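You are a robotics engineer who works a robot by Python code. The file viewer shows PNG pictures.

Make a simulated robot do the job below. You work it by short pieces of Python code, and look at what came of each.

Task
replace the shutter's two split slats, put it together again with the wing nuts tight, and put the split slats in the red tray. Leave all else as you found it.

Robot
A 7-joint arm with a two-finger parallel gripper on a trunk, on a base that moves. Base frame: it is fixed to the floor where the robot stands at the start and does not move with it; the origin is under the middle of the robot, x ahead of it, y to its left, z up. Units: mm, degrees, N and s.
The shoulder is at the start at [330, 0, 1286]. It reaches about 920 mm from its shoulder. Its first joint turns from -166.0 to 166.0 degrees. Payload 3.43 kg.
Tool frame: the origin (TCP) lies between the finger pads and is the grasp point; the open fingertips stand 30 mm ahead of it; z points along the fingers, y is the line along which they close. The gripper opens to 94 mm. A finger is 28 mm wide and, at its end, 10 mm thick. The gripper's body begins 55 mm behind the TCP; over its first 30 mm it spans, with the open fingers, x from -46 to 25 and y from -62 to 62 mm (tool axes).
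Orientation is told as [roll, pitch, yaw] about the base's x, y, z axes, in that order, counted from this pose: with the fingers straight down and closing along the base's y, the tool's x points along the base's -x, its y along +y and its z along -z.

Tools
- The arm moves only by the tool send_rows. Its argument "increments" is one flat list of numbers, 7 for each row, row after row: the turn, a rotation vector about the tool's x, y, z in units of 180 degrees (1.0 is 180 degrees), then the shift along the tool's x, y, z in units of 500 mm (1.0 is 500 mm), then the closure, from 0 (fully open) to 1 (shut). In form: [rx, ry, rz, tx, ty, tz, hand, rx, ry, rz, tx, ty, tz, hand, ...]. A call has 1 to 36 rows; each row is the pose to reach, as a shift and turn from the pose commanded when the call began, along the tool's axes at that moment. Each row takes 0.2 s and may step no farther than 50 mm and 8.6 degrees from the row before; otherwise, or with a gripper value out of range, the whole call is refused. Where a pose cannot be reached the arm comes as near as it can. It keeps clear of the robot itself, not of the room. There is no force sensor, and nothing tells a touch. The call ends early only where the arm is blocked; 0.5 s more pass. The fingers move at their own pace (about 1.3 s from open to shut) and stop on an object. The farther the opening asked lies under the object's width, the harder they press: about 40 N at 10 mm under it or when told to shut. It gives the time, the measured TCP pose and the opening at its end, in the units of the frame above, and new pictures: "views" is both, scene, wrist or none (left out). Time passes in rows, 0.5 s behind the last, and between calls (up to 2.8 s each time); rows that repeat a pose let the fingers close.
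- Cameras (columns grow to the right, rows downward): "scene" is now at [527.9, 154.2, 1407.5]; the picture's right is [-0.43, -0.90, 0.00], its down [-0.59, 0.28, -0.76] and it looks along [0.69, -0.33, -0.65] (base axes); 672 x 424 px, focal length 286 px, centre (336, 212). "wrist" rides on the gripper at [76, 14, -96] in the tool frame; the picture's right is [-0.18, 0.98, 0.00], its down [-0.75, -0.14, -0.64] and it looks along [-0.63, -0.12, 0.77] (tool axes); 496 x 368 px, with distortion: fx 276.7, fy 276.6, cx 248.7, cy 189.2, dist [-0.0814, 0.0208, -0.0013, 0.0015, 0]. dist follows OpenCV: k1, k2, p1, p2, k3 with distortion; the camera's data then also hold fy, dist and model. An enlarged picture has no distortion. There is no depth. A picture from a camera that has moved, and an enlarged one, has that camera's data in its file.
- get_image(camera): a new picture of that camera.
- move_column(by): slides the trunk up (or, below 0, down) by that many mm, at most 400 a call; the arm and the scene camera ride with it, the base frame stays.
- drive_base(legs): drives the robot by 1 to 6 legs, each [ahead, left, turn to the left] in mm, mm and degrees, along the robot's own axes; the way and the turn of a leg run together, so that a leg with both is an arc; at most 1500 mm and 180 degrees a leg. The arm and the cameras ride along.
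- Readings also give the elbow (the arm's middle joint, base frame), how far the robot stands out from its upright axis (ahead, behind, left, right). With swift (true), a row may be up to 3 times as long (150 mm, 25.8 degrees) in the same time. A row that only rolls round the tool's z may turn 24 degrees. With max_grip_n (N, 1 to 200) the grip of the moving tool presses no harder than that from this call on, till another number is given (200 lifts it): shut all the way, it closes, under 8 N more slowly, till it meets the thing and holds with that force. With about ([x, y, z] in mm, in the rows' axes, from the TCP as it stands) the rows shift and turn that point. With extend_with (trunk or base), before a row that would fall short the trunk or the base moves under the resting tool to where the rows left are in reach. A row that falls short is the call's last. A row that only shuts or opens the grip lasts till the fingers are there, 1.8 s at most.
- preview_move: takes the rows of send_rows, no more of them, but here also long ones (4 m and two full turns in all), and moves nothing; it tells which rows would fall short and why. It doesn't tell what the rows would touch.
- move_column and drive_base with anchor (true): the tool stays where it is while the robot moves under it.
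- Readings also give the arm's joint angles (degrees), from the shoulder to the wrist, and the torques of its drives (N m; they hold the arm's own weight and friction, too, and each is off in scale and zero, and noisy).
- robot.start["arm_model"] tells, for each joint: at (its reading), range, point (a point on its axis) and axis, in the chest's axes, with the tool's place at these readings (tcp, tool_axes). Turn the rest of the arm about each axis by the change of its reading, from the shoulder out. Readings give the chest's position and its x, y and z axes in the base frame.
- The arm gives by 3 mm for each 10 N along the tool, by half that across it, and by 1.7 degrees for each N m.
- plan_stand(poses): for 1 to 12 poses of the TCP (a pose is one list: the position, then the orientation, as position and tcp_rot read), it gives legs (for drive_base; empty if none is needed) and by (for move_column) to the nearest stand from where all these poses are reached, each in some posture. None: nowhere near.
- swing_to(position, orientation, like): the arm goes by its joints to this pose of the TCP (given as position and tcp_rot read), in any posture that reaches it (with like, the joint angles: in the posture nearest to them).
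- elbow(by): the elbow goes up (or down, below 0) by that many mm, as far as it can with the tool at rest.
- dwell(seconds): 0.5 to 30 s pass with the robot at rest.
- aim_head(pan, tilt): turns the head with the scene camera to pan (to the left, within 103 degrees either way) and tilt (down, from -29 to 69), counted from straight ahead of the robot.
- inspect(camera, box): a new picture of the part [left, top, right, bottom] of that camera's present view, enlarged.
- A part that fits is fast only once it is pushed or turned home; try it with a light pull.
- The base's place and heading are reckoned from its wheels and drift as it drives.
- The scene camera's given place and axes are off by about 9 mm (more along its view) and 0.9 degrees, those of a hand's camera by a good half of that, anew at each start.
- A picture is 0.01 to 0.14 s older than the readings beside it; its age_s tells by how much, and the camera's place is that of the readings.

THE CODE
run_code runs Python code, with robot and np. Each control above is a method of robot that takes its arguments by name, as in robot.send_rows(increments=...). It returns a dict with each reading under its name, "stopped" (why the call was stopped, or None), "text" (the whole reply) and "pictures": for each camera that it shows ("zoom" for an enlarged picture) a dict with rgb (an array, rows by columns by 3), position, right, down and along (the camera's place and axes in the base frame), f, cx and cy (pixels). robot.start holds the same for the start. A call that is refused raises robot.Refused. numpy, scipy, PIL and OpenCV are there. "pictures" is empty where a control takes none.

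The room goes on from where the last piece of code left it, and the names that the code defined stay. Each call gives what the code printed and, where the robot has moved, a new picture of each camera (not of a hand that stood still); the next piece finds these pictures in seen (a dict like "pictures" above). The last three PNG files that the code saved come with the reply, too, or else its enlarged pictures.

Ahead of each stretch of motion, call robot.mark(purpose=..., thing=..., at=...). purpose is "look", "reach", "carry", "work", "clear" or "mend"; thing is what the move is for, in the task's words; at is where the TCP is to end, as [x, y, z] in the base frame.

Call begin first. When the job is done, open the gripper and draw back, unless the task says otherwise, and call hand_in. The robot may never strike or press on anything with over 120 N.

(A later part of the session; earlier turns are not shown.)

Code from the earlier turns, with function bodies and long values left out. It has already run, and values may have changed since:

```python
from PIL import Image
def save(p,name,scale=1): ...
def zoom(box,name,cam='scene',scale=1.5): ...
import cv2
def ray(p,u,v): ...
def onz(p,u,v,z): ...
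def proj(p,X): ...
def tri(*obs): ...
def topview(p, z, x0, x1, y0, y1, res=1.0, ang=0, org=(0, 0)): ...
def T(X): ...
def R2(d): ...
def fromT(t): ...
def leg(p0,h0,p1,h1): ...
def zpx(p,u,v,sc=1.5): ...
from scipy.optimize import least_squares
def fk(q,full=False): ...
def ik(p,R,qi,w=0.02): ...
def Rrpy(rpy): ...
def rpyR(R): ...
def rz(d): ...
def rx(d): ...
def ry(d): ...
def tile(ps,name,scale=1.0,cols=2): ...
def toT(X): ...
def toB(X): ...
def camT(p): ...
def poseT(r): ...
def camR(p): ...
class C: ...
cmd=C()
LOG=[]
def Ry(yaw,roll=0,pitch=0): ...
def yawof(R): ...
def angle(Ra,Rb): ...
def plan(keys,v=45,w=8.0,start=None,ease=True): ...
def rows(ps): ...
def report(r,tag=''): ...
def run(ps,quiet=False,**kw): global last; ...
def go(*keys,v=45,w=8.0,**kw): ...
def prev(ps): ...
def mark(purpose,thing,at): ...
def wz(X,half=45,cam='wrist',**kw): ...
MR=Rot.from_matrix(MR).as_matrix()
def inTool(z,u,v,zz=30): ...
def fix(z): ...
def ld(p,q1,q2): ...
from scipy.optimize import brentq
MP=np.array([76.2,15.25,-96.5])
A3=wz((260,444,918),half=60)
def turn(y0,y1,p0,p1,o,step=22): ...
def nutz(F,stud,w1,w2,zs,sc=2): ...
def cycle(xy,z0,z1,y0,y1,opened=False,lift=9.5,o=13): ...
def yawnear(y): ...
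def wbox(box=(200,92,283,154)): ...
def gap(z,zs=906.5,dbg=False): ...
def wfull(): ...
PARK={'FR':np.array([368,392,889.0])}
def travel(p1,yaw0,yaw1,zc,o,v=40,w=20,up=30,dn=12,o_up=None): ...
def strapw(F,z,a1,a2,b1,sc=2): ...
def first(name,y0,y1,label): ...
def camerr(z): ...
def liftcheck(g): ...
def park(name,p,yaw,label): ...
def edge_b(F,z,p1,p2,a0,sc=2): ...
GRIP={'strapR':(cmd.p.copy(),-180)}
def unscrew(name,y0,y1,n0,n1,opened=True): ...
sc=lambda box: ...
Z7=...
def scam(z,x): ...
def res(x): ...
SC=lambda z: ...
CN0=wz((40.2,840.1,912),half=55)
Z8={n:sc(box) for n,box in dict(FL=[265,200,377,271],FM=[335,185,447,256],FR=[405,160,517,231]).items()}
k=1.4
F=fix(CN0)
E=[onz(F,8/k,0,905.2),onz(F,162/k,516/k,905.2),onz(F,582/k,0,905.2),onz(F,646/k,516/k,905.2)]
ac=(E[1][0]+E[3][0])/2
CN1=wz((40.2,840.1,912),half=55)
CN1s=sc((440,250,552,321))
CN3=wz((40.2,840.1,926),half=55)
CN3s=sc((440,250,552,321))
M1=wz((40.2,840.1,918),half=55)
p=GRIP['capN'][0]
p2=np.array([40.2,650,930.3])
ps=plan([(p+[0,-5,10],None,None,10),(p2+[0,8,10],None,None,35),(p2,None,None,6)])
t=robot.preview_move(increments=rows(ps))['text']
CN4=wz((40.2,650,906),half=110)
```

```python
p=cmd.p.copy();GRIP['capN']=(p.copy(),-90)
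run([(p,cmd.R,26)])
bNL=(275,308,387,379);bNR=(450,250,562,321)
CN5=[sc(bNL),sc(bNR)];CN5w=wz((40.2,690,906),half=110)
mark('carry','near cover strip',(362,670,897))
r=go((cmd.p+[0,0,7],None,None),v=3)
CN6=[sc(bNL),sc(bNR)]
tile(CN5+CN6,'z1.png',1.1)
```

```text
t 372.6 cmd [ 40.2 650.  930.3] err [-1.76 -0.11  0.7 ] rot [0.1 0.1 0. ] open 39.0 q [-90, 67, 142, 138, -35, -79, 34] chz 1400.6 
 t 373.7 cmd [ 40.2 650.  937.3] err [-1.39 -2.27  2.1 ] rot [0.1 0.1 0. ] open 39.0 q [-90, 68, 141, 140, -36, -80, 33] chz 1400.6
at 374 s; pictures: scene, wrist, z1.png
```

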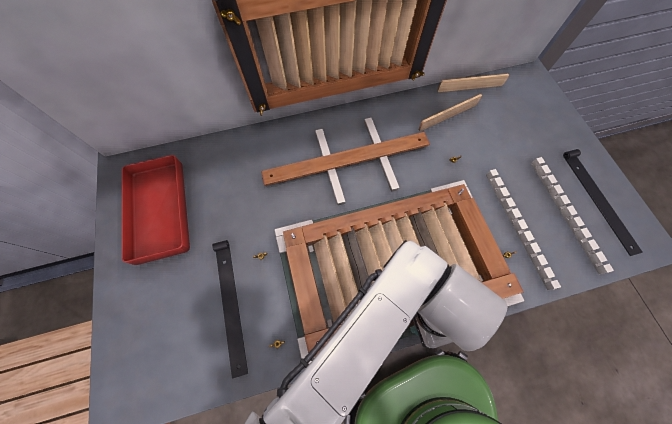

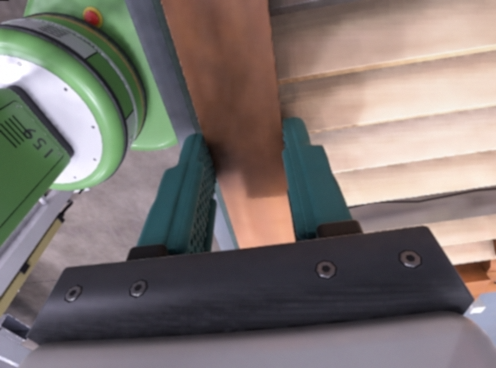

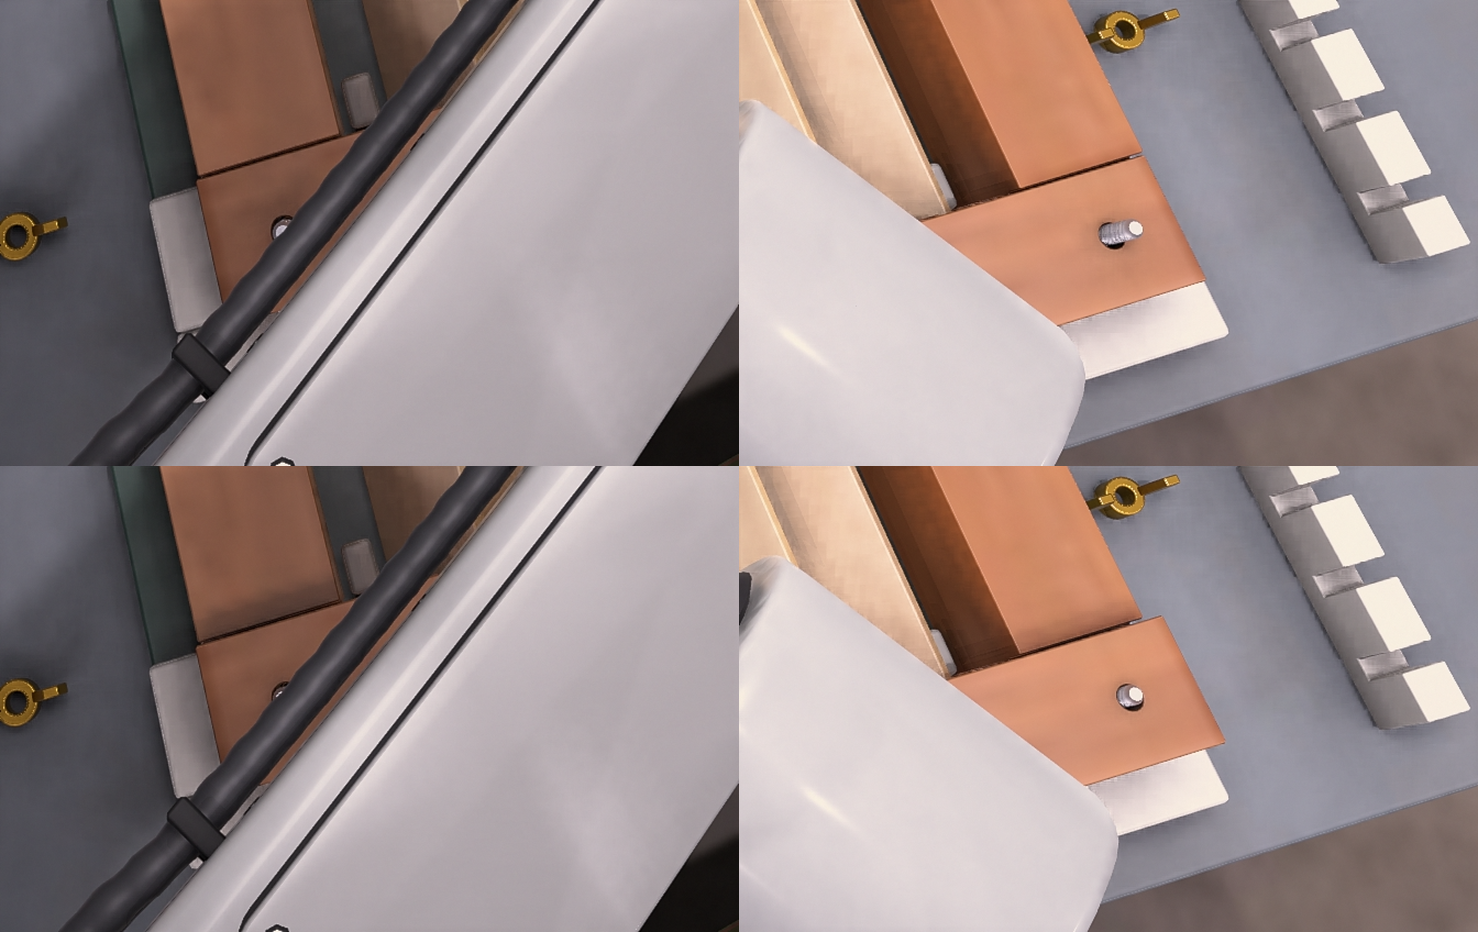

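```python
r=go((GRIP['capN'][0]+[0,0,25],None,None),v=5)
CN7=[sc(bNL),sc(bNR)]
tile(CN7,'z1.png',1.1)
print(onz(SC(CN7[1]),0,0,930))
```

```text
t 375.0 cmd [ 40.2 650.  955.3] err [ 0.11 -2.78  0.9 ] rot [0.1 0.  0.1] open 39.0 q [-90, 69, 139, 142, -38, -82, 32] chz 1400.6 
[136.45 537.48 930.  ]
at 375 s; pictures: scene, wrist, z1.png
```

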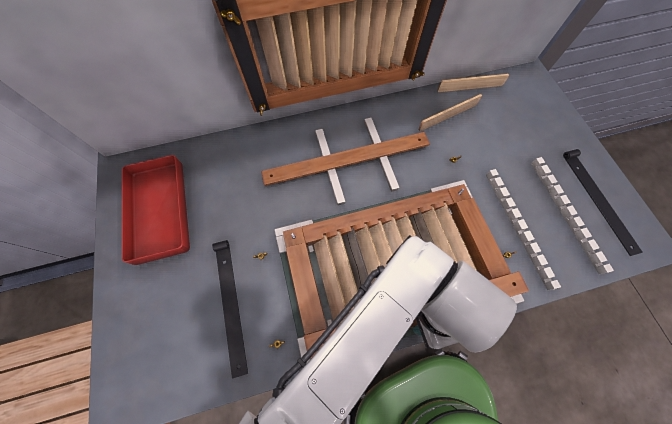

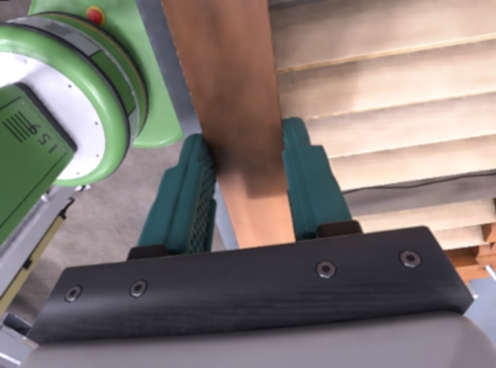

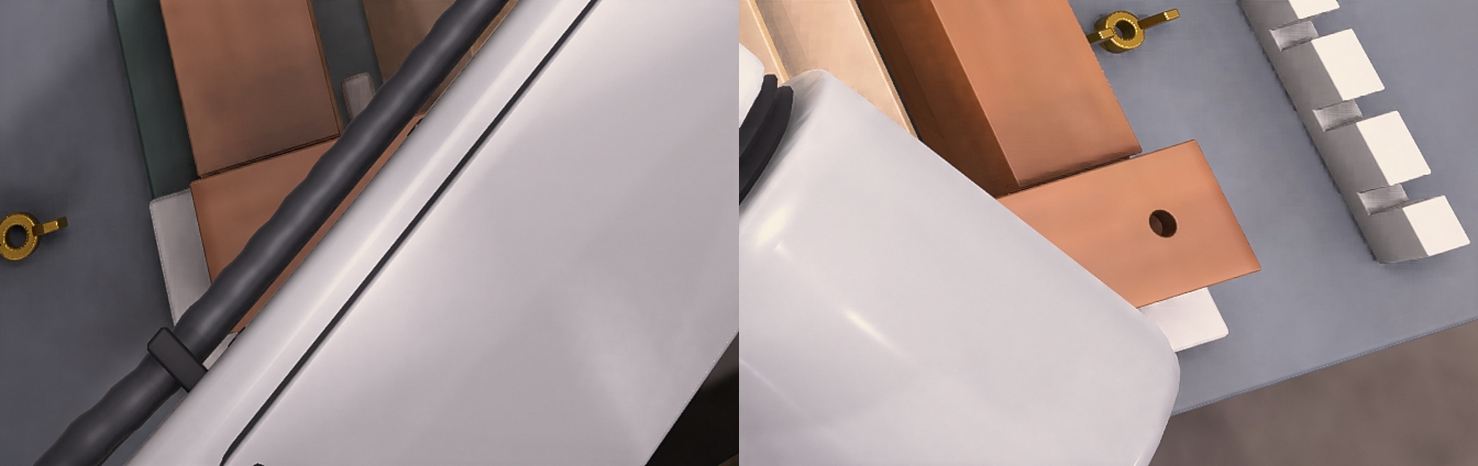

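```python
B=SC(CN7[1]);u,v=(1162-739)/1.1,223/1.1
z=brentq(lambda z:onz(B,u,v,z)[1]-444.5,890,960);print(z,onz(B,u,v,z))
B=SC(CN5[1]);print(onz(B,(1113-739)/1.1,235/1.1,905.5))
if abs(z-930.3)<3.5:
    p=np.array([362,670,897.3]);mark('carry','near cover strip',p)
    ps=plan([((48,650,963),None,None,10),((120,655,968),None,None,30),((325,668,965),None,None,40),((358,670,935),None,None,25),((362,670,908),None,None,20),(p,None,None,5)])
    t=robot.preview_move(increments=rows(ps))['text'];print(len(ps),t)
    if t.startswith('every'): run(ps)
    CN8=wz((362,690,872),half=110);print(camerr(CN8));save(CN8,'z1.png')
```

```text
930.709880902979 [ 39.95 444.5  930.71]
[ 39.82 445.23 905.5 ]
15 every row is in reach
 t 378.5 cmd [362.  670.  897.3] err [-0.76 -1.23  1.4 ] rot [-0.1  0.  -0. ] open 39.0 q [-52, 58, 102, 86, -58, -77, 59] chz 1399.8 
[-0.7  -0.26  1.03]
at 378 s; pictures: scene, wrist, z1.png
```

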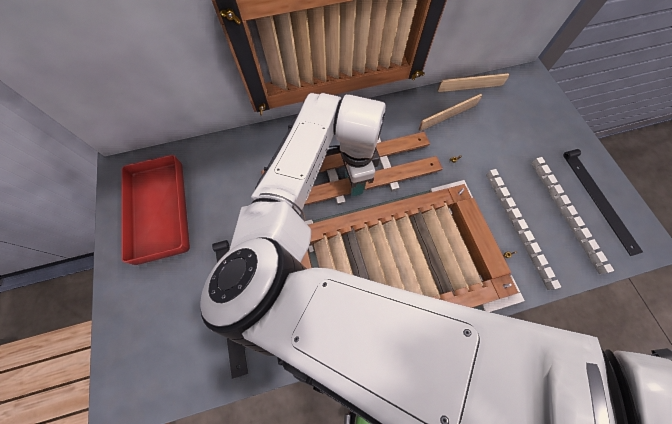

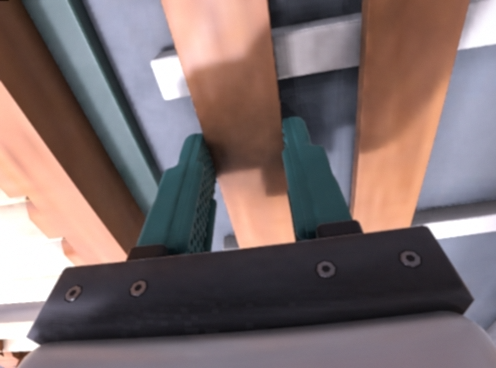

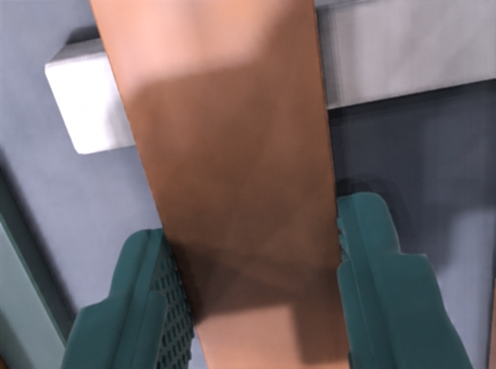

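```python
p=np.array([362,670,896.8]);PARK['capN']=p;mark('clear','near cover strip',p+[0,0,40])
run([(p,cmd.R,26),(p,cmd.R,47)])
CN9=wz((362,690,872),half=110)
Z9={n:sc(box) for n,box in dict(F3=[310,205,422,276],F8=[385,185,497,256],N8=[410,255,522,326]).items()}
save(Z8['FL'],'z1.png',2);save(Z8['FM'],'z2.png',2);save(Z9['N8'],'z3.png',2)
```

```text
t 379.4 cmd [362.  670.  896.8] err [-1.39 -2.39  0.  ] rot [-0.1  0.  -0. ] open 46.7 q [-52, 58, 102, 85, -58, -77, 59] chz 1399.8
at 379 s; pictures: scene, wrist, z1.png, z2.png, z3.png
```

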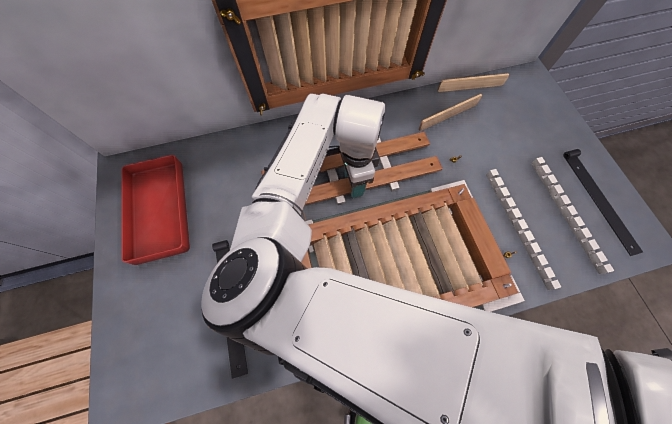

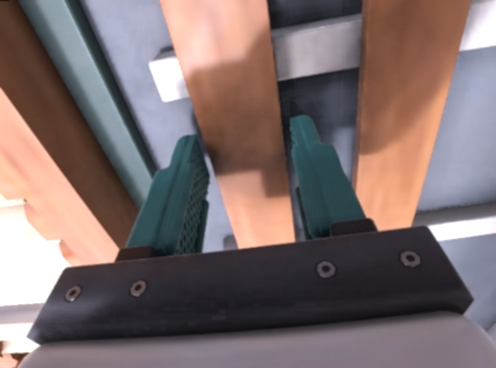

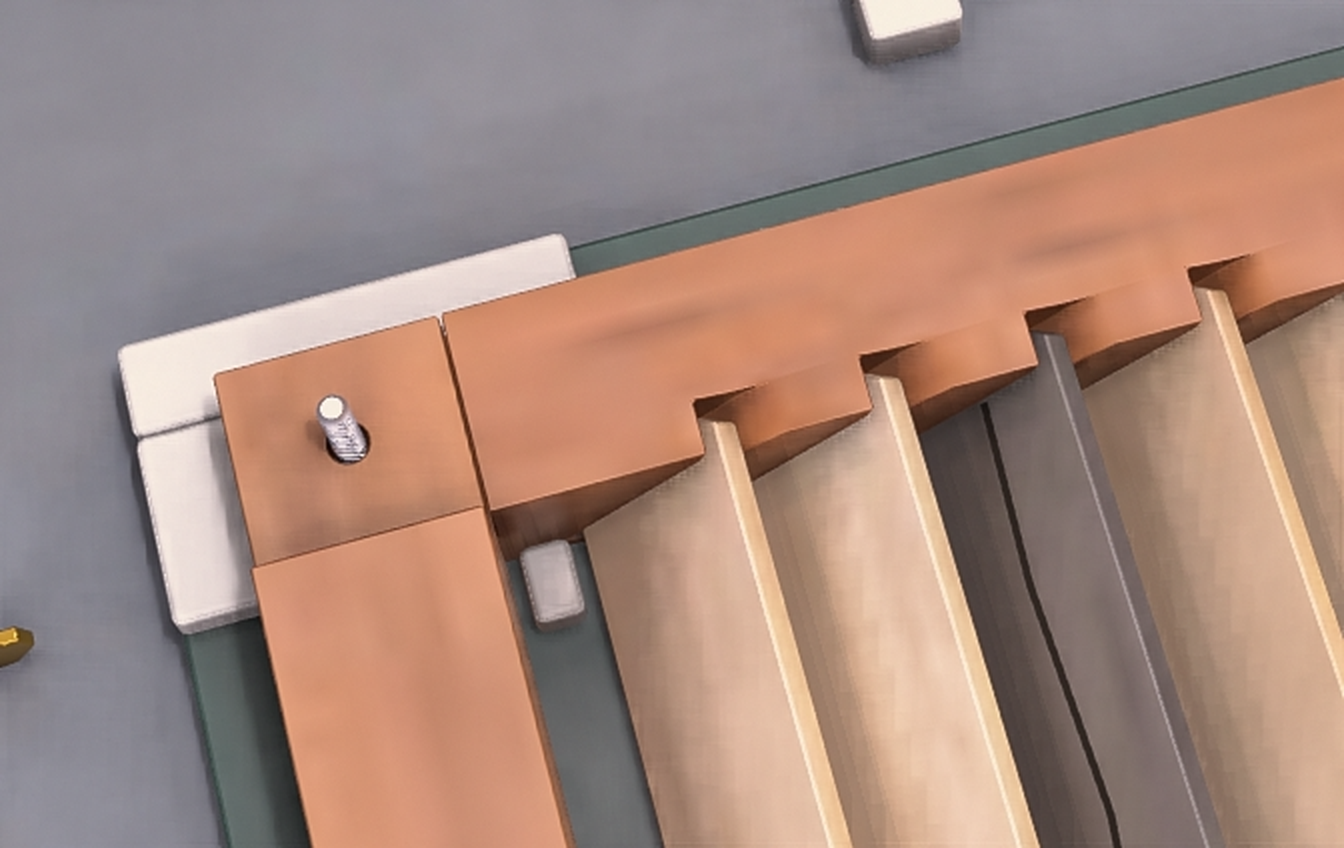

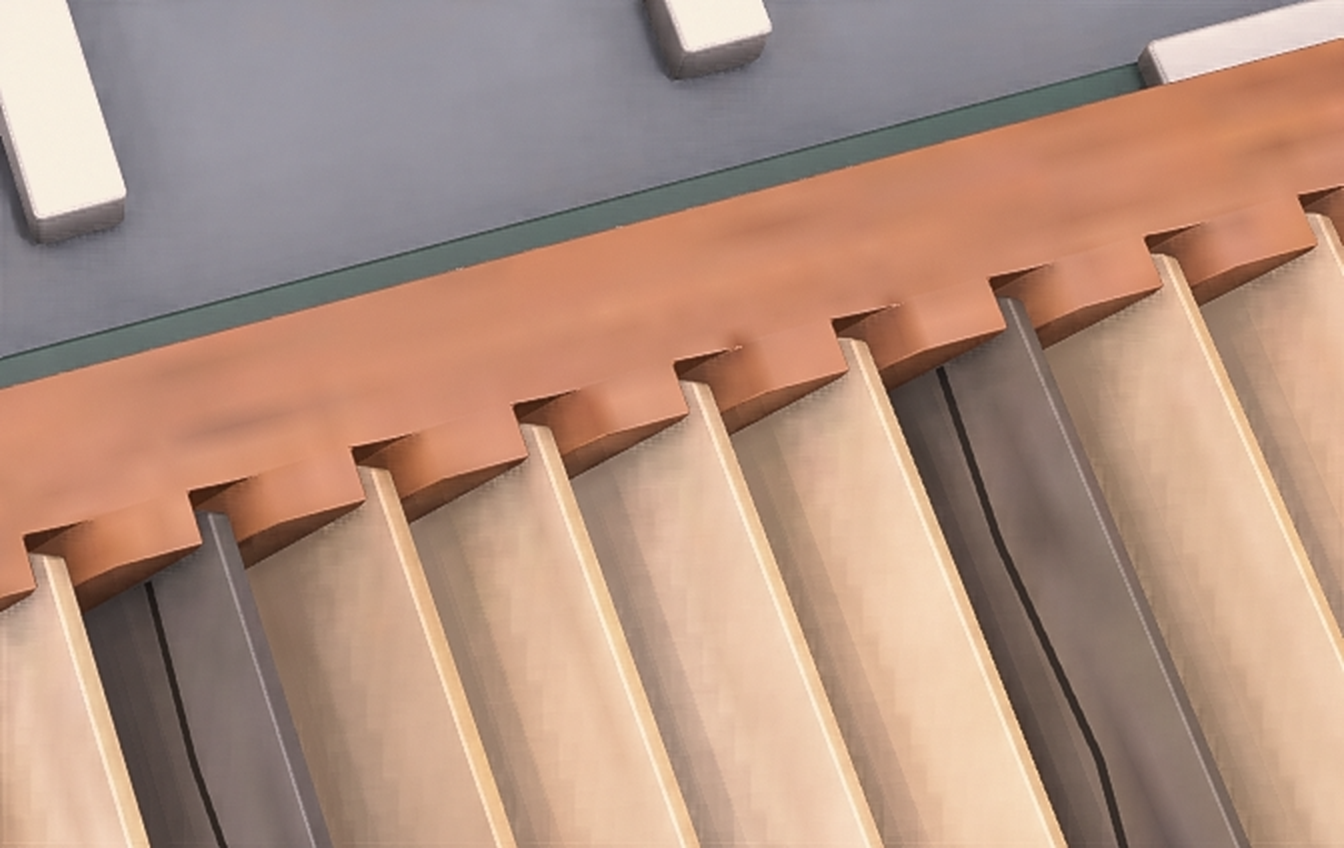

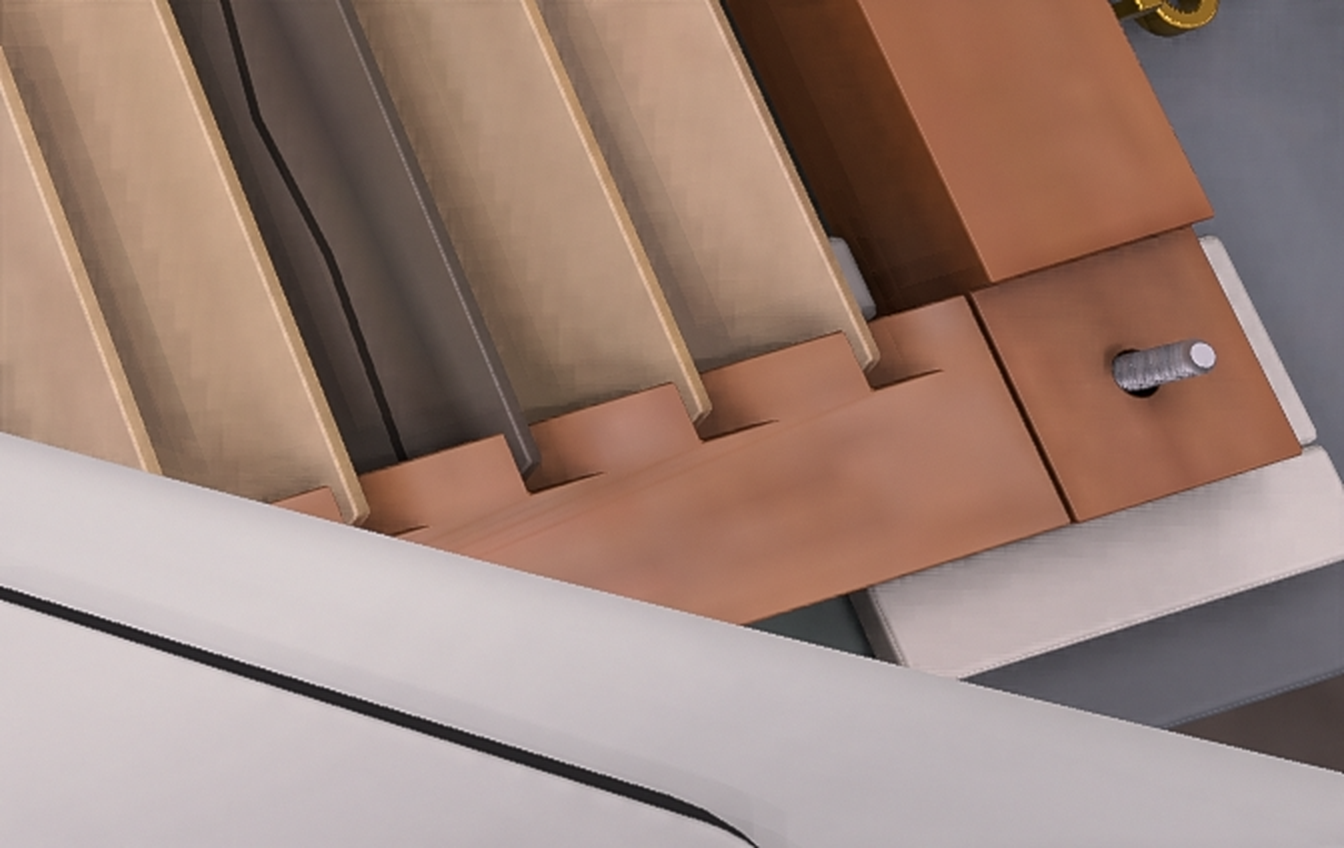

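```python
def ona(p,u,v,a0):
    o,d=ray(p,u,v);return o+d*(a0-o[0])/d[0]
def SCs(z,uv,X):
    q=SC(z);e=np.array(X)-onz(q,uv[0],uv[1],X[2]);q=dict(q);q['position']=q['position']+e;return q,e
B1_,e=SCs(Z8['FL'],(331/2,408/2),(260.4,840.4,917.6));print('shift',e)
B2_=SC(Z8['FM']);B2_['position']=B2_['position']+e
B3_,e=SCs(Z9['N8'],(1203/2,355/2),(40,444.5,918));print('shift',e)
zs=897.8
f=lambda B,u,v,z=zs:onz(B,u/2,v/2,z)
print('stile corner',f(B1_,487,510),f(B1_,444,314),f(B3_,968,294),f(B3_,1072,522))
for n,B,pts in[('g1',B1_,[(694,401),(703,456),(757,386)]),('g2',B1_,[(860,355),(871,410)]),('g3',B1_,[(1026,311),(1036,366),(1090,297)]),('g3m',B2_,[(190,492),(202,545),(254,476)]),('g8',B2_,[(990,278),(1006,329),(1050,262)]),('g8n',B3_,[(529,492),(504,434),(605,472)]),('g9n',B3_,[(703,441),(673,382)])]:
    print(n,[f(B,*q) for q in pts])
ai=f(B1_,703,456)[0]
print('slat1 low edge',ona(B1_,585/2,530/2,ai),'lip',ona(B1_,703/2,456/2,ai))
print('stile bottom',ona(B1_,510/2,561/2,ai))
for z in(893,895,897): print(z,'top edges: s3',f(B1_,1060,375,z),f(B1_,1075,372,z),f(B1_,1050,335,z),' s8',f(B2_,1012,299,z),f(B2_,1232,846,z),f(B2_,1250,846,z),f(B3_,530,470,z))
B=SC(Z7['slats'])
for n,(b0,b1,t0,t1,t0f,t1f) in dict(A=((343,323),(1098,247),(397,197),(1185,119),(394,180),(1180,102)),B=((126,790),(786,486),(169,681),(865,363),(158,660),(851,345))).items():
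    P0,P1=f(B,*b0,850),f(B,*b1,850);d=(P1-P0)/np.linalg.norm(P1-P0);nn=np.cross(d,[0,0,1])
    h=brentq(lambda z:((f(B,*t0,z)+f(B,*t1,z))/2-P0)@nn,850,950)
    print(n,P0,P1,np.linalg.norm(P1-P0),'h',h-850,f(B,*t0,h),f(B,*t1,h),'thick',(f(B,*t0f,h)-P0)@nn,(f(B,*t1f,h)-P0)@nn,'ang',np.degrees(np.arctan2(d[1],d[0])))
```

```text
shift [0.24 0.02 0.  ]
shift [-0.08  0.09  0.  ]
stile corner [240.5  818.57 897.8 ] [279.35 817.56 897.8 ] [ 59.62 466.53 897.8 ] [ 20.25 467.07 897.8 ]
g1 [array([250.42, 776.97, 897.8 ]), array([239.78, 778.04, 897.8 ]), array([250.08, 765.02, 897.8 ])]
g2 [array([250.75, 745.05, 897.8 ]), array([239.95, 745.98, 897.8 ])]
g3 [array([250.71, 712.92, 897.8 ]), array([239.91, 714.22, 897.8 ]), array([250.13, 700.62, 897.8 ])]
g3m [array([250.32, 713.  , 897.8 ]), array([239.8 , 713.83, 897.8 ]), array([250.12, 700.58, 897.8 ])]
g8 [array([250.48, 553.42, 897.8 ]), array([239.88, 554.37, 897.8 ]), array([250.49, 541.13, 897.8 ])]
g8n [array([ 49.58, 553.78, 897.8 ]), array([ 59.56, 553.93, 897.8 ]), array([ 49.13, 539.93, 897.8 ])]
g9n [array([ 49.32, 521.61, 897.8 ]), array([ 59.74, 522.32, 897.8 ])]
slat1 low edge [239.78 802.39 870.39] lip [239.78 778.04 897.8 ]
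stile bottom [239.78 817.75 863.06]
893 top edges: s3 [238.43 709.74 893.  ] [238.24 706.87 893.  ] [246.45 709.26 893.  ]  s8 [246.77 549.01 893.  ] [136.53 550.43 893.  ] [135.66 547.3  893.  ] [ 52.81 550.15 893.  ]
895 top edges: s3 [237.85 710.04 895.  ] [237.66 707.18 895.  ] [245.85 709.56 895.  ]  s8 [246.16 549.83 895.  ] [136.28 551.25 895.  ] [135.41 548.13 895.  ] [ 52.84 550.97 895.  ]
897 top edges: s3 [237.27 710.33 897.  ] [237.08 707.48 897.  ] [245.24 709.86 897.  ]  s8 [245.55 550.65 897.  ] [136.04 552.06 897.  ] [135.17 548.95 897.  ] [ 52.86 551.79 897.  ]
A [593.7  338.47 850.  ] [565.76 148.19 850.  ] 192.31966182586777 h 39.16353307825341 [593.75 338.79 889.16] [565.82 148.57 889.16] thick -5.215020653922686 -5.333483421223376 ang -98.35288623096065
B [478.24 441.77 850.  ] [518.15 255.92 850.  ] 190.0856988157955 h 39.17766644984988 [477.77 443.29 889.18] [518.42 255.34 889.18] thick -5.73606007732828 -5.877385820945421 ang -77.87846725899308
at 379 s; pictures: none, as the robot has not moved
```

```python
def toolx(z,u,v,x):
    xx,yy=(u-z['cx'])/z['f'],(v-z['cy'])/z['f'];d=MR@np.array([xx,yy,1]);return MP+d*(x-MP[0])/d[0]
for n,(u,v) in dict(Rtip=(577,205),Rtipout=(745,215),Rstep0=(790,420),Rstep1=(862,422),Rlow=(935,737),Ltip=(322,249),Ltipout=(170,305),Lstep0=(130,514),Lstep1=(38,550),Llow=(3,690)).items():
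    print(n,toolx(A3,u/2,v/2,13.45))
Wb=[wbox(b_) for b_ in([400,205,496,330],[15,240,111,360],[100,130,220,280],[270,110,390,260])]
tile(Wb,'z1.png',1.4)
```

```text
Rtip [13.45  8.05 30.01]
Rtipout [13.45 17.9  25.07]
Rstep0 [13.45 18.32  2.33]
Rstep1 [13.45 21.83  1.1 ]
Rlow [ 13.45  21.86 -23.7 ]
Ltip [13.45 -7.88 30.01]
Ltipout [ 13.45 -17.13  26.09]
Lstep0 [ 13.45 -16.68   3.41]
Lstep1 [ 13.45 -21.43   1.35]
Llow [ 13.45 -21.26 -10.52]
at 379 s; pictures: z1.png
```

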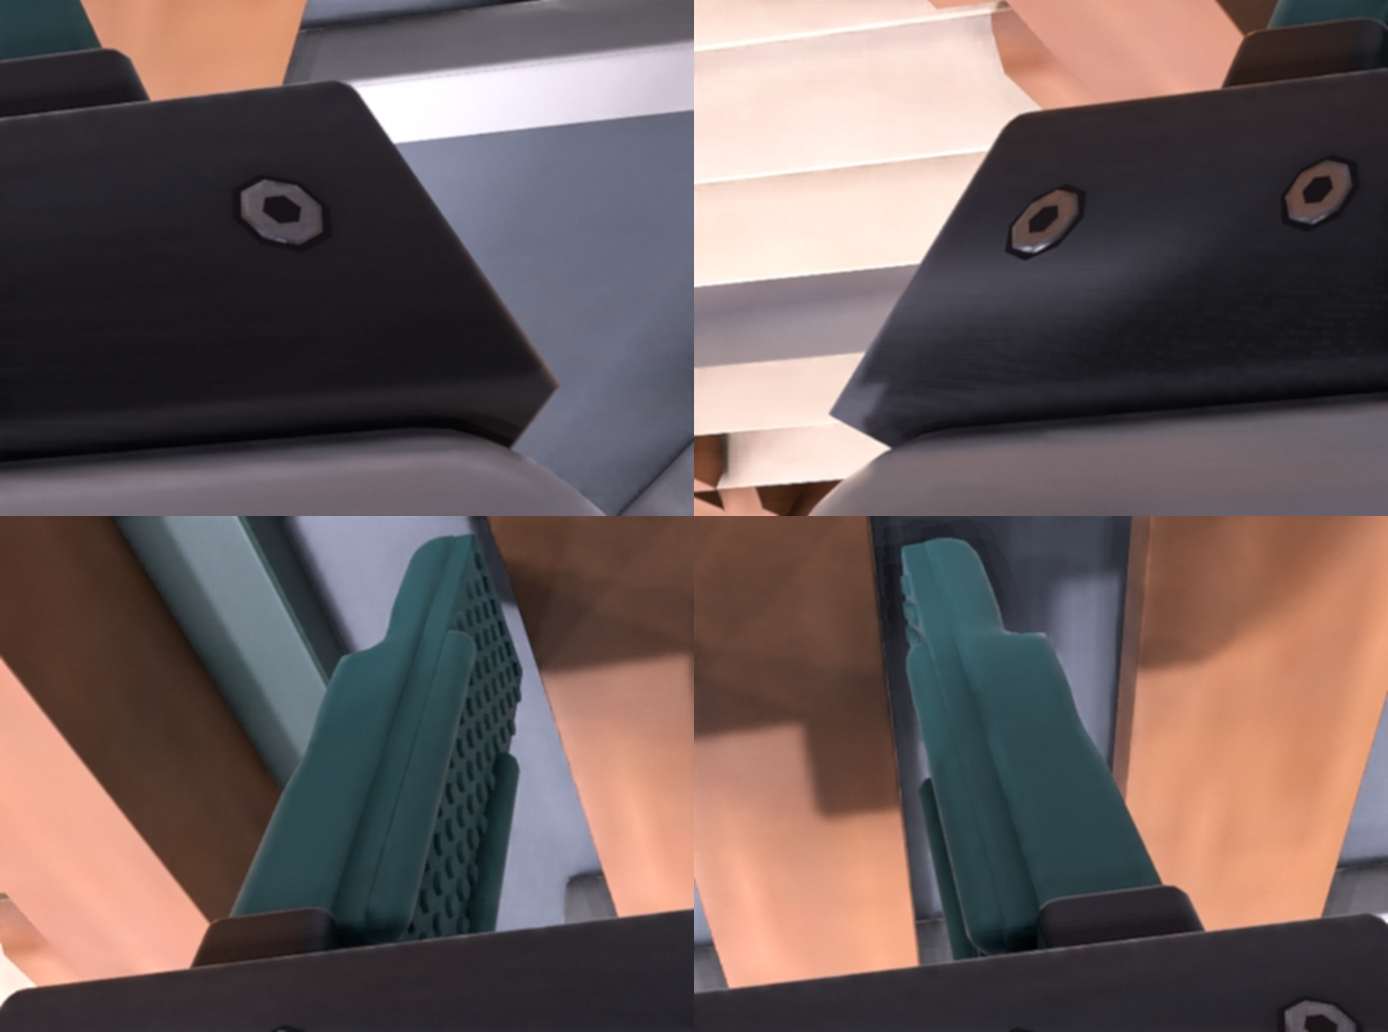

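```python
k=1.4
for n,(R_,L_) in dict(front=((354,88),(1008-694,120)),rear=((558,386),(829-694,413)),carriage=(None,None)).items():
    if R_ is None: break
    x=brentq(lambda x:toolx(Wb[0],R_[0]/k,R_[1]/k,x)[1]+toolx(Wb[1],L_[0]/k,L_[1]/k,x)[1],-40,60)
    print(n,toolx(Wb[0],R_[0]/k,R_[1]/k,x),toolx(Wb[1],L_[0]/k,L_[1]/k,x))
    for x in(15,20,25): print('   ',toolx(Wb[0],R_[0]/k,R_[1]/k,x),toolx(Wb[1],L_[0]/k,L_[1]/k,x))
print('carriage',toolx(Wb[3],(1185-694)/k,(888-516)/k,16),toolx(Wb[3],(1045-694)/k,(903-516)/k,16))
```

```text
front [ 22.01  47.89 -54.03] [ 22.01 -47.89 -53.79]
    [ 15.    52.12 -48.54] [ 15.   -56.06 -48.27]
    [ 20.    49.1  -52.45] [ 20.   -50.24 -52.21]
    [ 25.    46.09 -56.37] [ 25.   -44.41 -56.15]
rear [ 21.87  47.99 -72.29] [ 21.87 -47.99 -72.5 ]
    [ 15.    52.13 -69.23] [ 15.   -55.98 -69.46]
    [ 20.    49.12 -71.46] [ 20.   -50.16 -71.67]
    [ 25.    46.1  -73.69] [ 25.   -44.34 -73.88]
carriage [ 16.    38.91 -43.74] [ 16.    27.79 -43.48]
at 379 s; pictures: none, as the robot has not moved
```

```python
def sn(th): return np.array([0,np.sin(np.radians(th)),-np.cos(np.radians(th))]),np.array([0,np.cos(np.radians(th)),np.sin(np.radians(th))])
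sv,nv=sn(45)
C3=np.array([150,708.0,893.6])
H=C3-55*sv;mark('reach','left split slat',H)
p0=cmd.p.copy()
ps=plan([(p0+[0,0,18],None,47,12),((345,668,975),Ry(-80,5),40,35),((175,635,975),Ry(-5,42),14,35),(H-22*sv,Ry(0,45),12,25),(H,None,None,10)],w=8.3)
t=robot.preview_move(increments=rows(ps))['text'];print(len(ps),t)
if t.startswith('every'): run(ps)
T3a=wfull();T3b=wbox((170,0,320,112));T3c=wbox((170,90,320,202))
tile([T3b,T3c],'z1.png',1.5)
```

```text
19 every row is in reach
 t 383.5 cmd [150.   669.11 932.49] err [-1.71 -0.53  2.51] rot [-0.2  0.   0. ] open 12.0 q [-30, 70, 135, 115, -52, -107, -94] chz 1399.7
at 384 s; pictures: scene, wrist, z1.png
```

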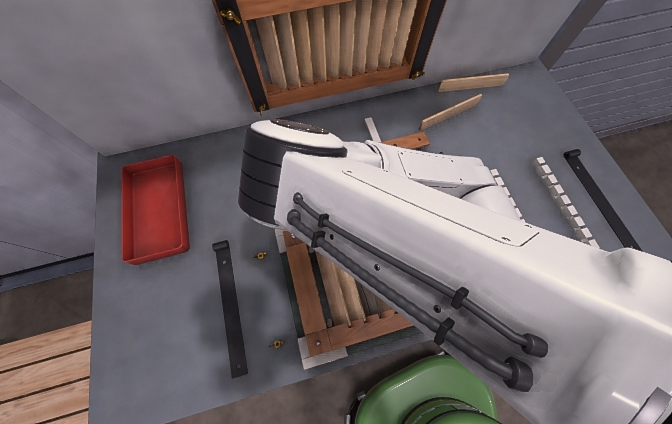

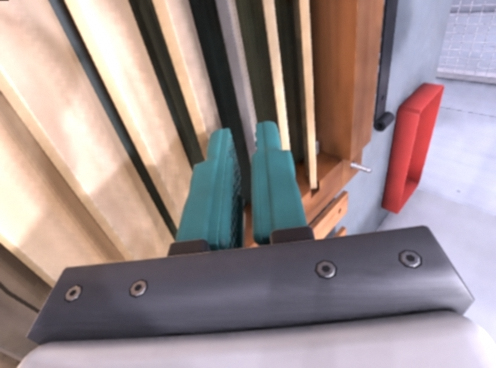

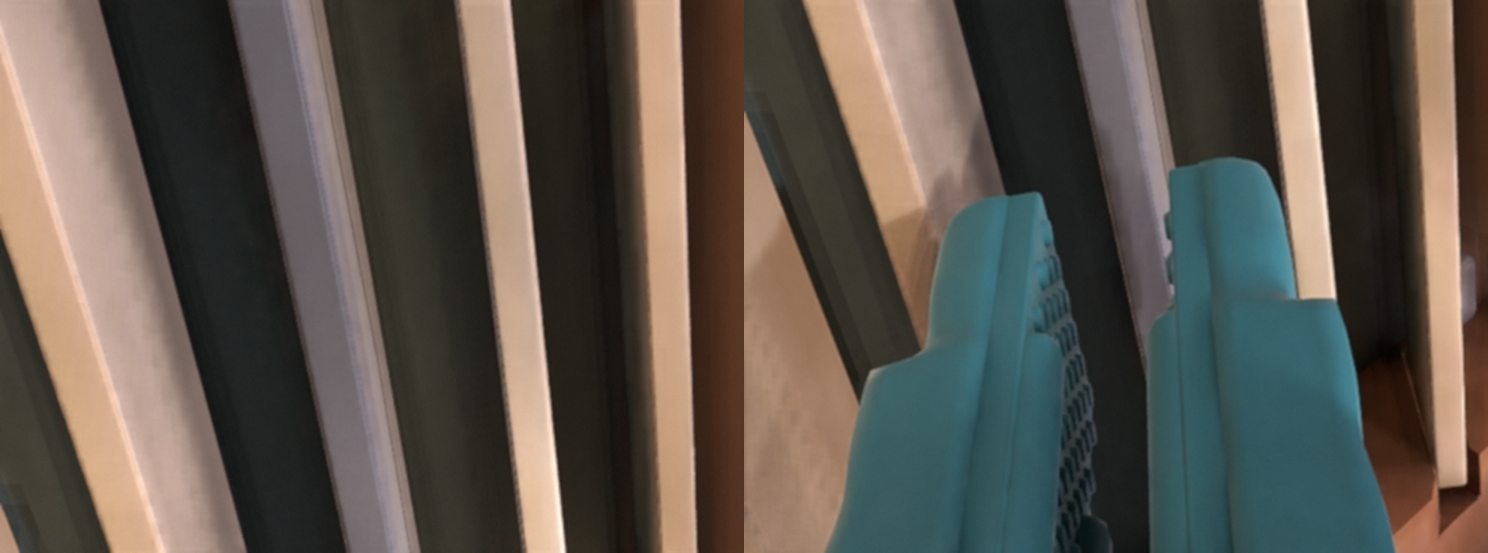

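```python
def profile(z,a0,a1,phis,dist=150):
    """mean colour along lines parallel to a, for directions phi (deg from straight down towards +b)"""
    F=fix(z);o=F['position'];A=np.linspace(a0,a1,25);out=[]
    P=np.array([[aa,o[1]+dist*np.sin(np.radians(ph)),o[2]-dist*np.cos(np.radians(ph))] for ph in phis for aa in A])
    uv=proj(F,P).reshape(len(phis),len(A),2).astype(np.float32)
    return cv2.remap(z['rgb'],uv[...,0],uv[...,1],cv2.INTER_LINEAR).astype(float),o
phis=np.arange(24,58,0.04)
im,o=profile(T3b,92,125,phis)
Image.fromarray(cv2.resize(im.transpose(1,0,2).astype(np.uint8),(len(phis)*2,200))).save('z1.png')
from scipy.signal import find_peaks
pr=im.mean(1).mean(1);g=np.abs(np.gradient(cv2.GaussianBlur(pr[:,None],(1,7),1.5)[:,0]))
pk,_=find_peaks(g,height=1.2,distance=4);print(o,[(round(phis[i],2),round(g[i],1)) for i in pk])
print(camerr(T3b))
```

```text
[  73.8   611.66 1011.51] [(np.float64(27.8), np.float64(16.6)), (np.float64(28.2), np.float64(1.9)), (np.float64(28.4), np.float64(1.9)), (np.float64(29.8), np.float64(5.1)), (np.float64(30.16), np.float64(5.0)), (np.float64(32.04), np.float64(1.3)), (np.float64(32.56), np.float64(2.8)), (np.float64(33.72), np.float64(16.5)), (np.float64(38.24), np.float64(8.0)), (np.float64(40.16), np.float64(3.3)), (np.float64(40.4), np.float64(3.1)), (np.float64(40.84), np.float64(1.4)), (np.float64(41.16), np.float64(5.5)), (np.float64(41.64), np.float64(13.7)), (np.float64(46.52), np.float64(14.0)), (np.float64(48.08), np.float64(4.4)), (np.float64(48.36), np.float64(30.8)), (np.float64(51.68), np.float64(2.8)), (np.float64(52.4), np.float64(3.5)), (np.float64(52.8), np.float64(13.6)), (np.float64(54.12), np.float64(2.7)), (np.float64(54.36), np.float64(29.4)), (np.float64(56.56), np.float64(11.9))]
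[-0.78 -0.29  1.53]
at 384 s; pictures: z1.png
```

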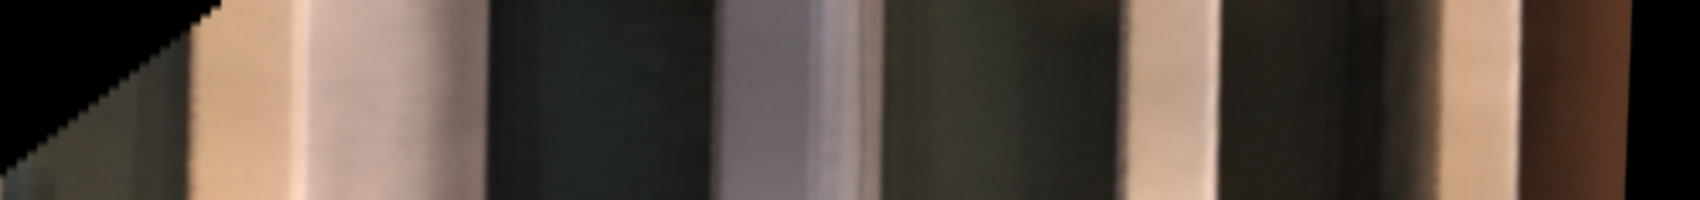

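```python
meas=[(-1,0,-1,27.8),(-1,0,1,30.1),(-1,1,1,33.72),(0,0,-1,38.24),(0,0,1,40.4),(0,1,1,41.64),(1,0,-1,46.52),(1,0,1,48.36),(2,0,-1,52.75),(2,0,1,54.36),(2,1,-1,51.68)]
def mres(x):
    b0,z0,th,t=x;s_,n_=sn(th);o_=[]
    for i,e,sd,ph in meas:
        P=np.array([0,b0+31.95*i,z0])+e*39.2*s_+sd*t/2*n_-o
        o_.append((np.degrees(np.arctan2(P[1],-P[2]))-ph)*np.pi/180*np.hypot(P[1],P[2]))
    return o_
so=least_squares(mres,[708,893.6,45,5.5]);print(so.x,np.round(so.fun,2))
Cn=np.array([150,so.x[0],so.x[1]]);print('n,s offset from guess',(Cn-C3)@nv,(Cn-C3)@sv)
```

```text
[709.71 891.96  46.32   5.79] [-0.03  0.01 -0.01  0.15  0.07 -0.07 -0.19 -0.07 -0.01  0.08  0.08]
n,s offset from guess 0.047854480745184357 2.367634605964796
at 384 s; pictures: none, as the robot has not moved
```

```python
C3=np.array([150,709.7,892.0]);Rs=Ry(0,45.5);sv,nv=sn(45.5)
d=11;Pg=C3+(d-30)*sv;mark('reach','left split slat',Pg)
run(plan([(Pg-14*sv+1.2*nv,Rs,11,14),(Pg+1.2*nv,Rs,11,6)]))
T3d=wbox((170,60,320,172))
run([(Pg+0.4*nv,Rs,0)]+[(Pg+0.4*nv,Rs,0)])
T3e=wbox((170,60,320,172))
tile([T3d,T3e],'z1.png',1.5)
```

```text
t 384.9 cmd [150.   696.99 906.17] err [-0.67 -5.22  5.43] rot [-0.7 -0.1 -0. ] open 11.1 q [-33, 70, 138, 112, -49, -104, -92] chz 1400.3 
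 t 386.1 cmd [150.   696.43 905.6 ] err [-1.44 -5.83  5.1 ] rot [ 0.2 -0.  -0.1] open 4.9 q [-32, 70, 138, 112, -49, -104, -92] chz 1400.0
at 386 s; pictures: scene, wrist, z1.png
```

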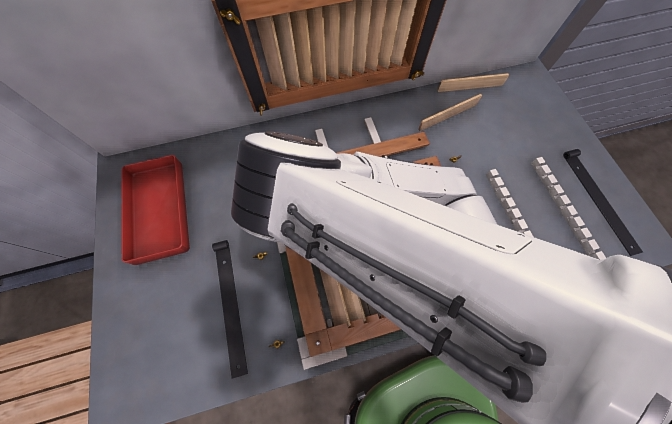

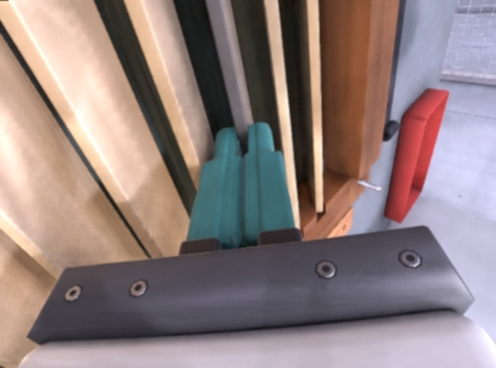

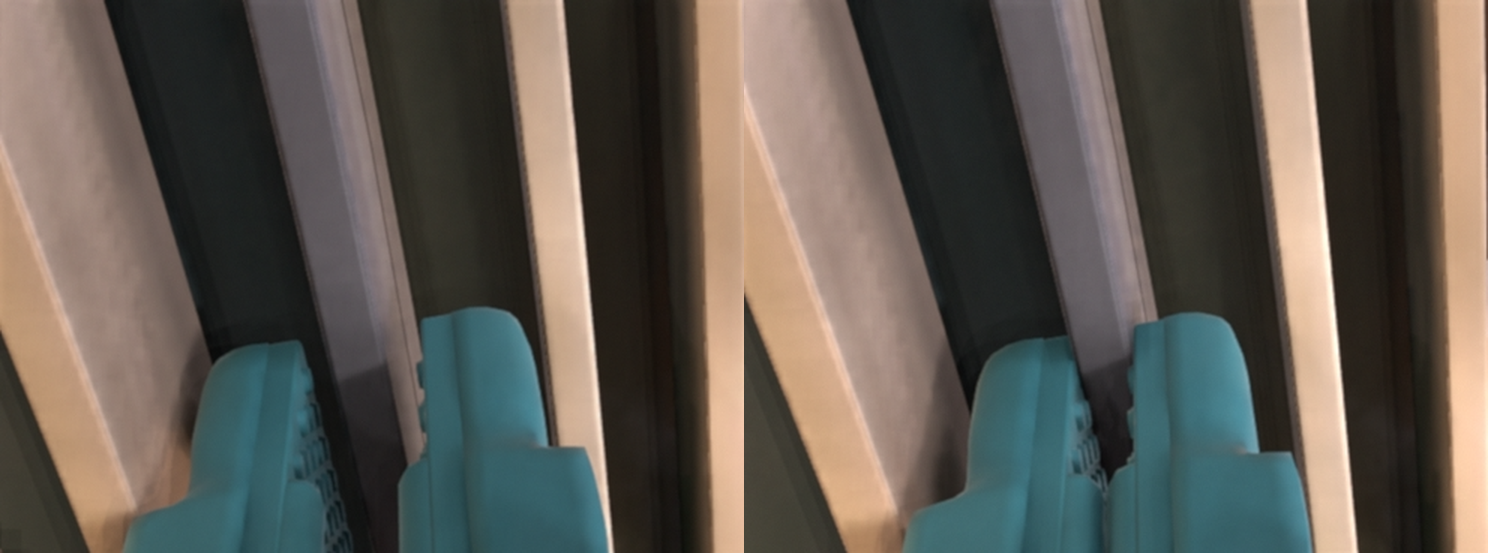

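```python
def edges(z,a0,a1,lo=20,hi=62,h=2.5,name=None):
    phis=np.arange(lo,hi,0.04);im,o=profile(z,a0,a1,phis,dist=130)
    if name: Image.fromarray(cv2.resize(im.transpose(1,0,2).astype(np.uint8),(len(phis)*3//2,160))).save(name)
    pr=im.mean(1).mean(1);g=np.abs(np.gradient(cv2.GaussianBlur(pr[:,None],(1,7),1.5)[:,0]))
    pk,_=find_peaks(g,height=h,distance=4);return o,[(float(round(phis[i],2)),float(round(g[i],1))) for i in pk]
print(edges(T3e,112,132,name='z1.png'));print(camerr(T3e),camerr(T3d))
print(last['joint torques'],LOG[-3][3]['joint torques'])
```

```text
(array([ 73.8 , 638.29, 984.12]), [(23.8, 8.5), (26.36, 4.0), (26.8, 5.8), (31.6, 14.5), (37.0, 7.2), (37.24, 5.9), (39.4, 3.8), (40.72, 5.8), (41.28, 14.5), (46.8, 7.9), (47.24, 16.4), (49.16, 4.8), (49.44, 35.4), (52.84, 2.6), (53.88, 3.0), (54.52, 12.6), (56.12, 3.3), (56.36, 36.5)])
[-1.82 -4.46  4.11] [-0.58 -4.92  4.81]
[-0.23, 11.79, 0.3, 1.22, -0.26, -0.26, 0.3] [1.37, 12.8, -4.24, 4.12, -1.02, -0.75, 0.42]
at 386 s; pictures: z1.png
```

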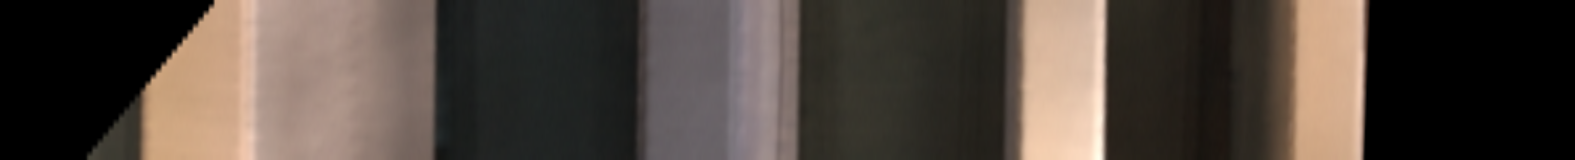

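```python
def fitslats(o,meas,x0):
    def mres(x):
        b0,z0,th=x;s_,n_=sn(th);o_=[]
        for i,e,sd,ph in meas:
            P=np.array([0,b0+31.95*i,z0])+e*39.2*s_+sd*2.9*n_-o
            o_.append((np.degrees(np.arctan2(P[1],-P[2]))-ph)*np.pi/180*np.hypot(P[1],P[2]))
        return o_
    so=least_squares(mres,x0);return so.x,np.round(so.fun,2)
x,e=fitslats(fix(T3e)['position'],[(-1,0,-1,23.8),(-1,0,1,26.75),(-1,1,1,31.6),(0,0,-1,37.0),(0,0,1,39.75),(0,1,1,41.28),(1,0,-1,47.2),(1,0,1,49.44),(2,0,-1,54.5),(2,0,1,56.36)],[709,892,45])
tip=cmd.p+30*sv;Cx=np.array([150,x[0],x[1]]);print(x,e,'depth',(tip-Cx)@sv,'n',(tip-Cx)@nv)
mark('work','left split slat',Pg-62*sv)
P0=Pg+0.4*nv
r=go((P0-22*sv,None,None),v=6)
T3f=wbox((170,60,320,172));print(camerr(T3f));save(T3f,'z1.png',1.5)
```

```text
[716.14 886.33  45.61] [-0.16 -0.28  0.16  0.46  0.21 -0.16 -0.05 -0.   -0.16 -0.04] depth 2.4317804171012516 n -0.0687506228015989
 t 387.5 cmd [150.   680.74 921.02] err [-0.78 -0.69  0.88] rot [0.2 0.  0. ] open 4.8 q [-32, 70, 137, 113, -50, -106, -93] chz 1400.4 
[-0.11  0.23  0.41]
at 388 s; pictures: scene, wrist, z1.png
```

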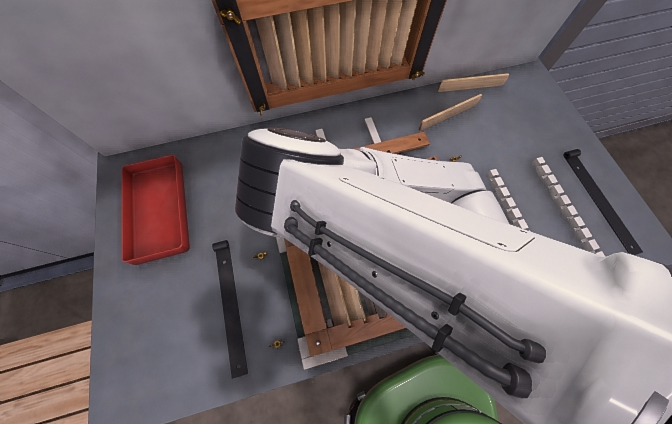

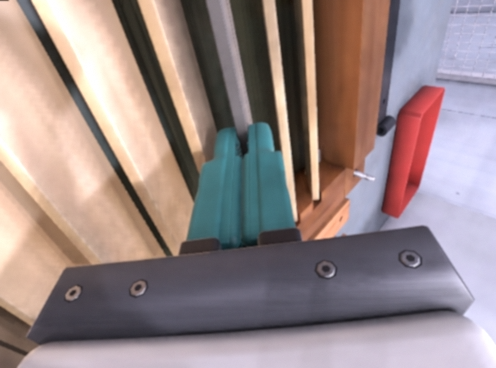

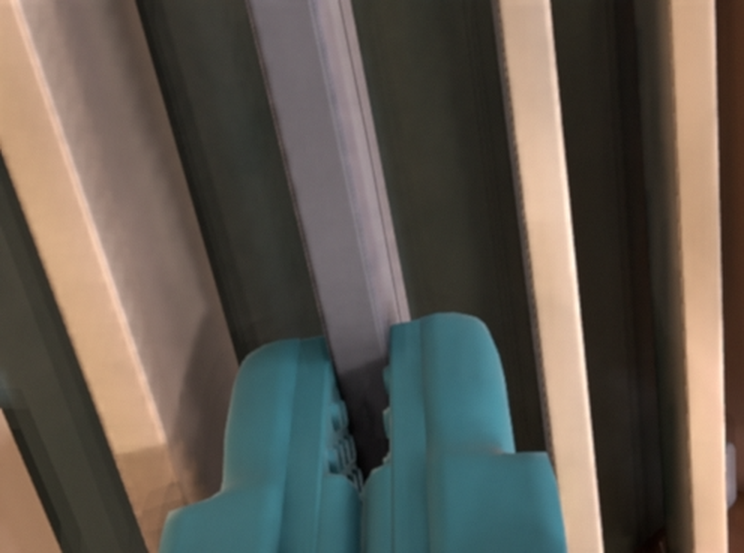

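```python
r=go((P0-66*sv,None,None),v=9)
T3g=wbox((170,60,320,172));T3gs=sc((300,200,450,330))
save(Z7['FR'],'z1.png',2);save(Z7['sR'],'z2.png',2);tile([T3g,T3gs],'z3.png',1.2)
```

```text
t 389.0 cmd [150.   649.35 951.86] err [-0.22 -0.99  1.94] rot [-0.1 -0.1  0.1] open 4.8 q [-24, 73, 134, 116, -58, -107, -99] chz 1400.3
at 389 s; pictures: scene, wrist, z1.png, z2.png, z3.png
```

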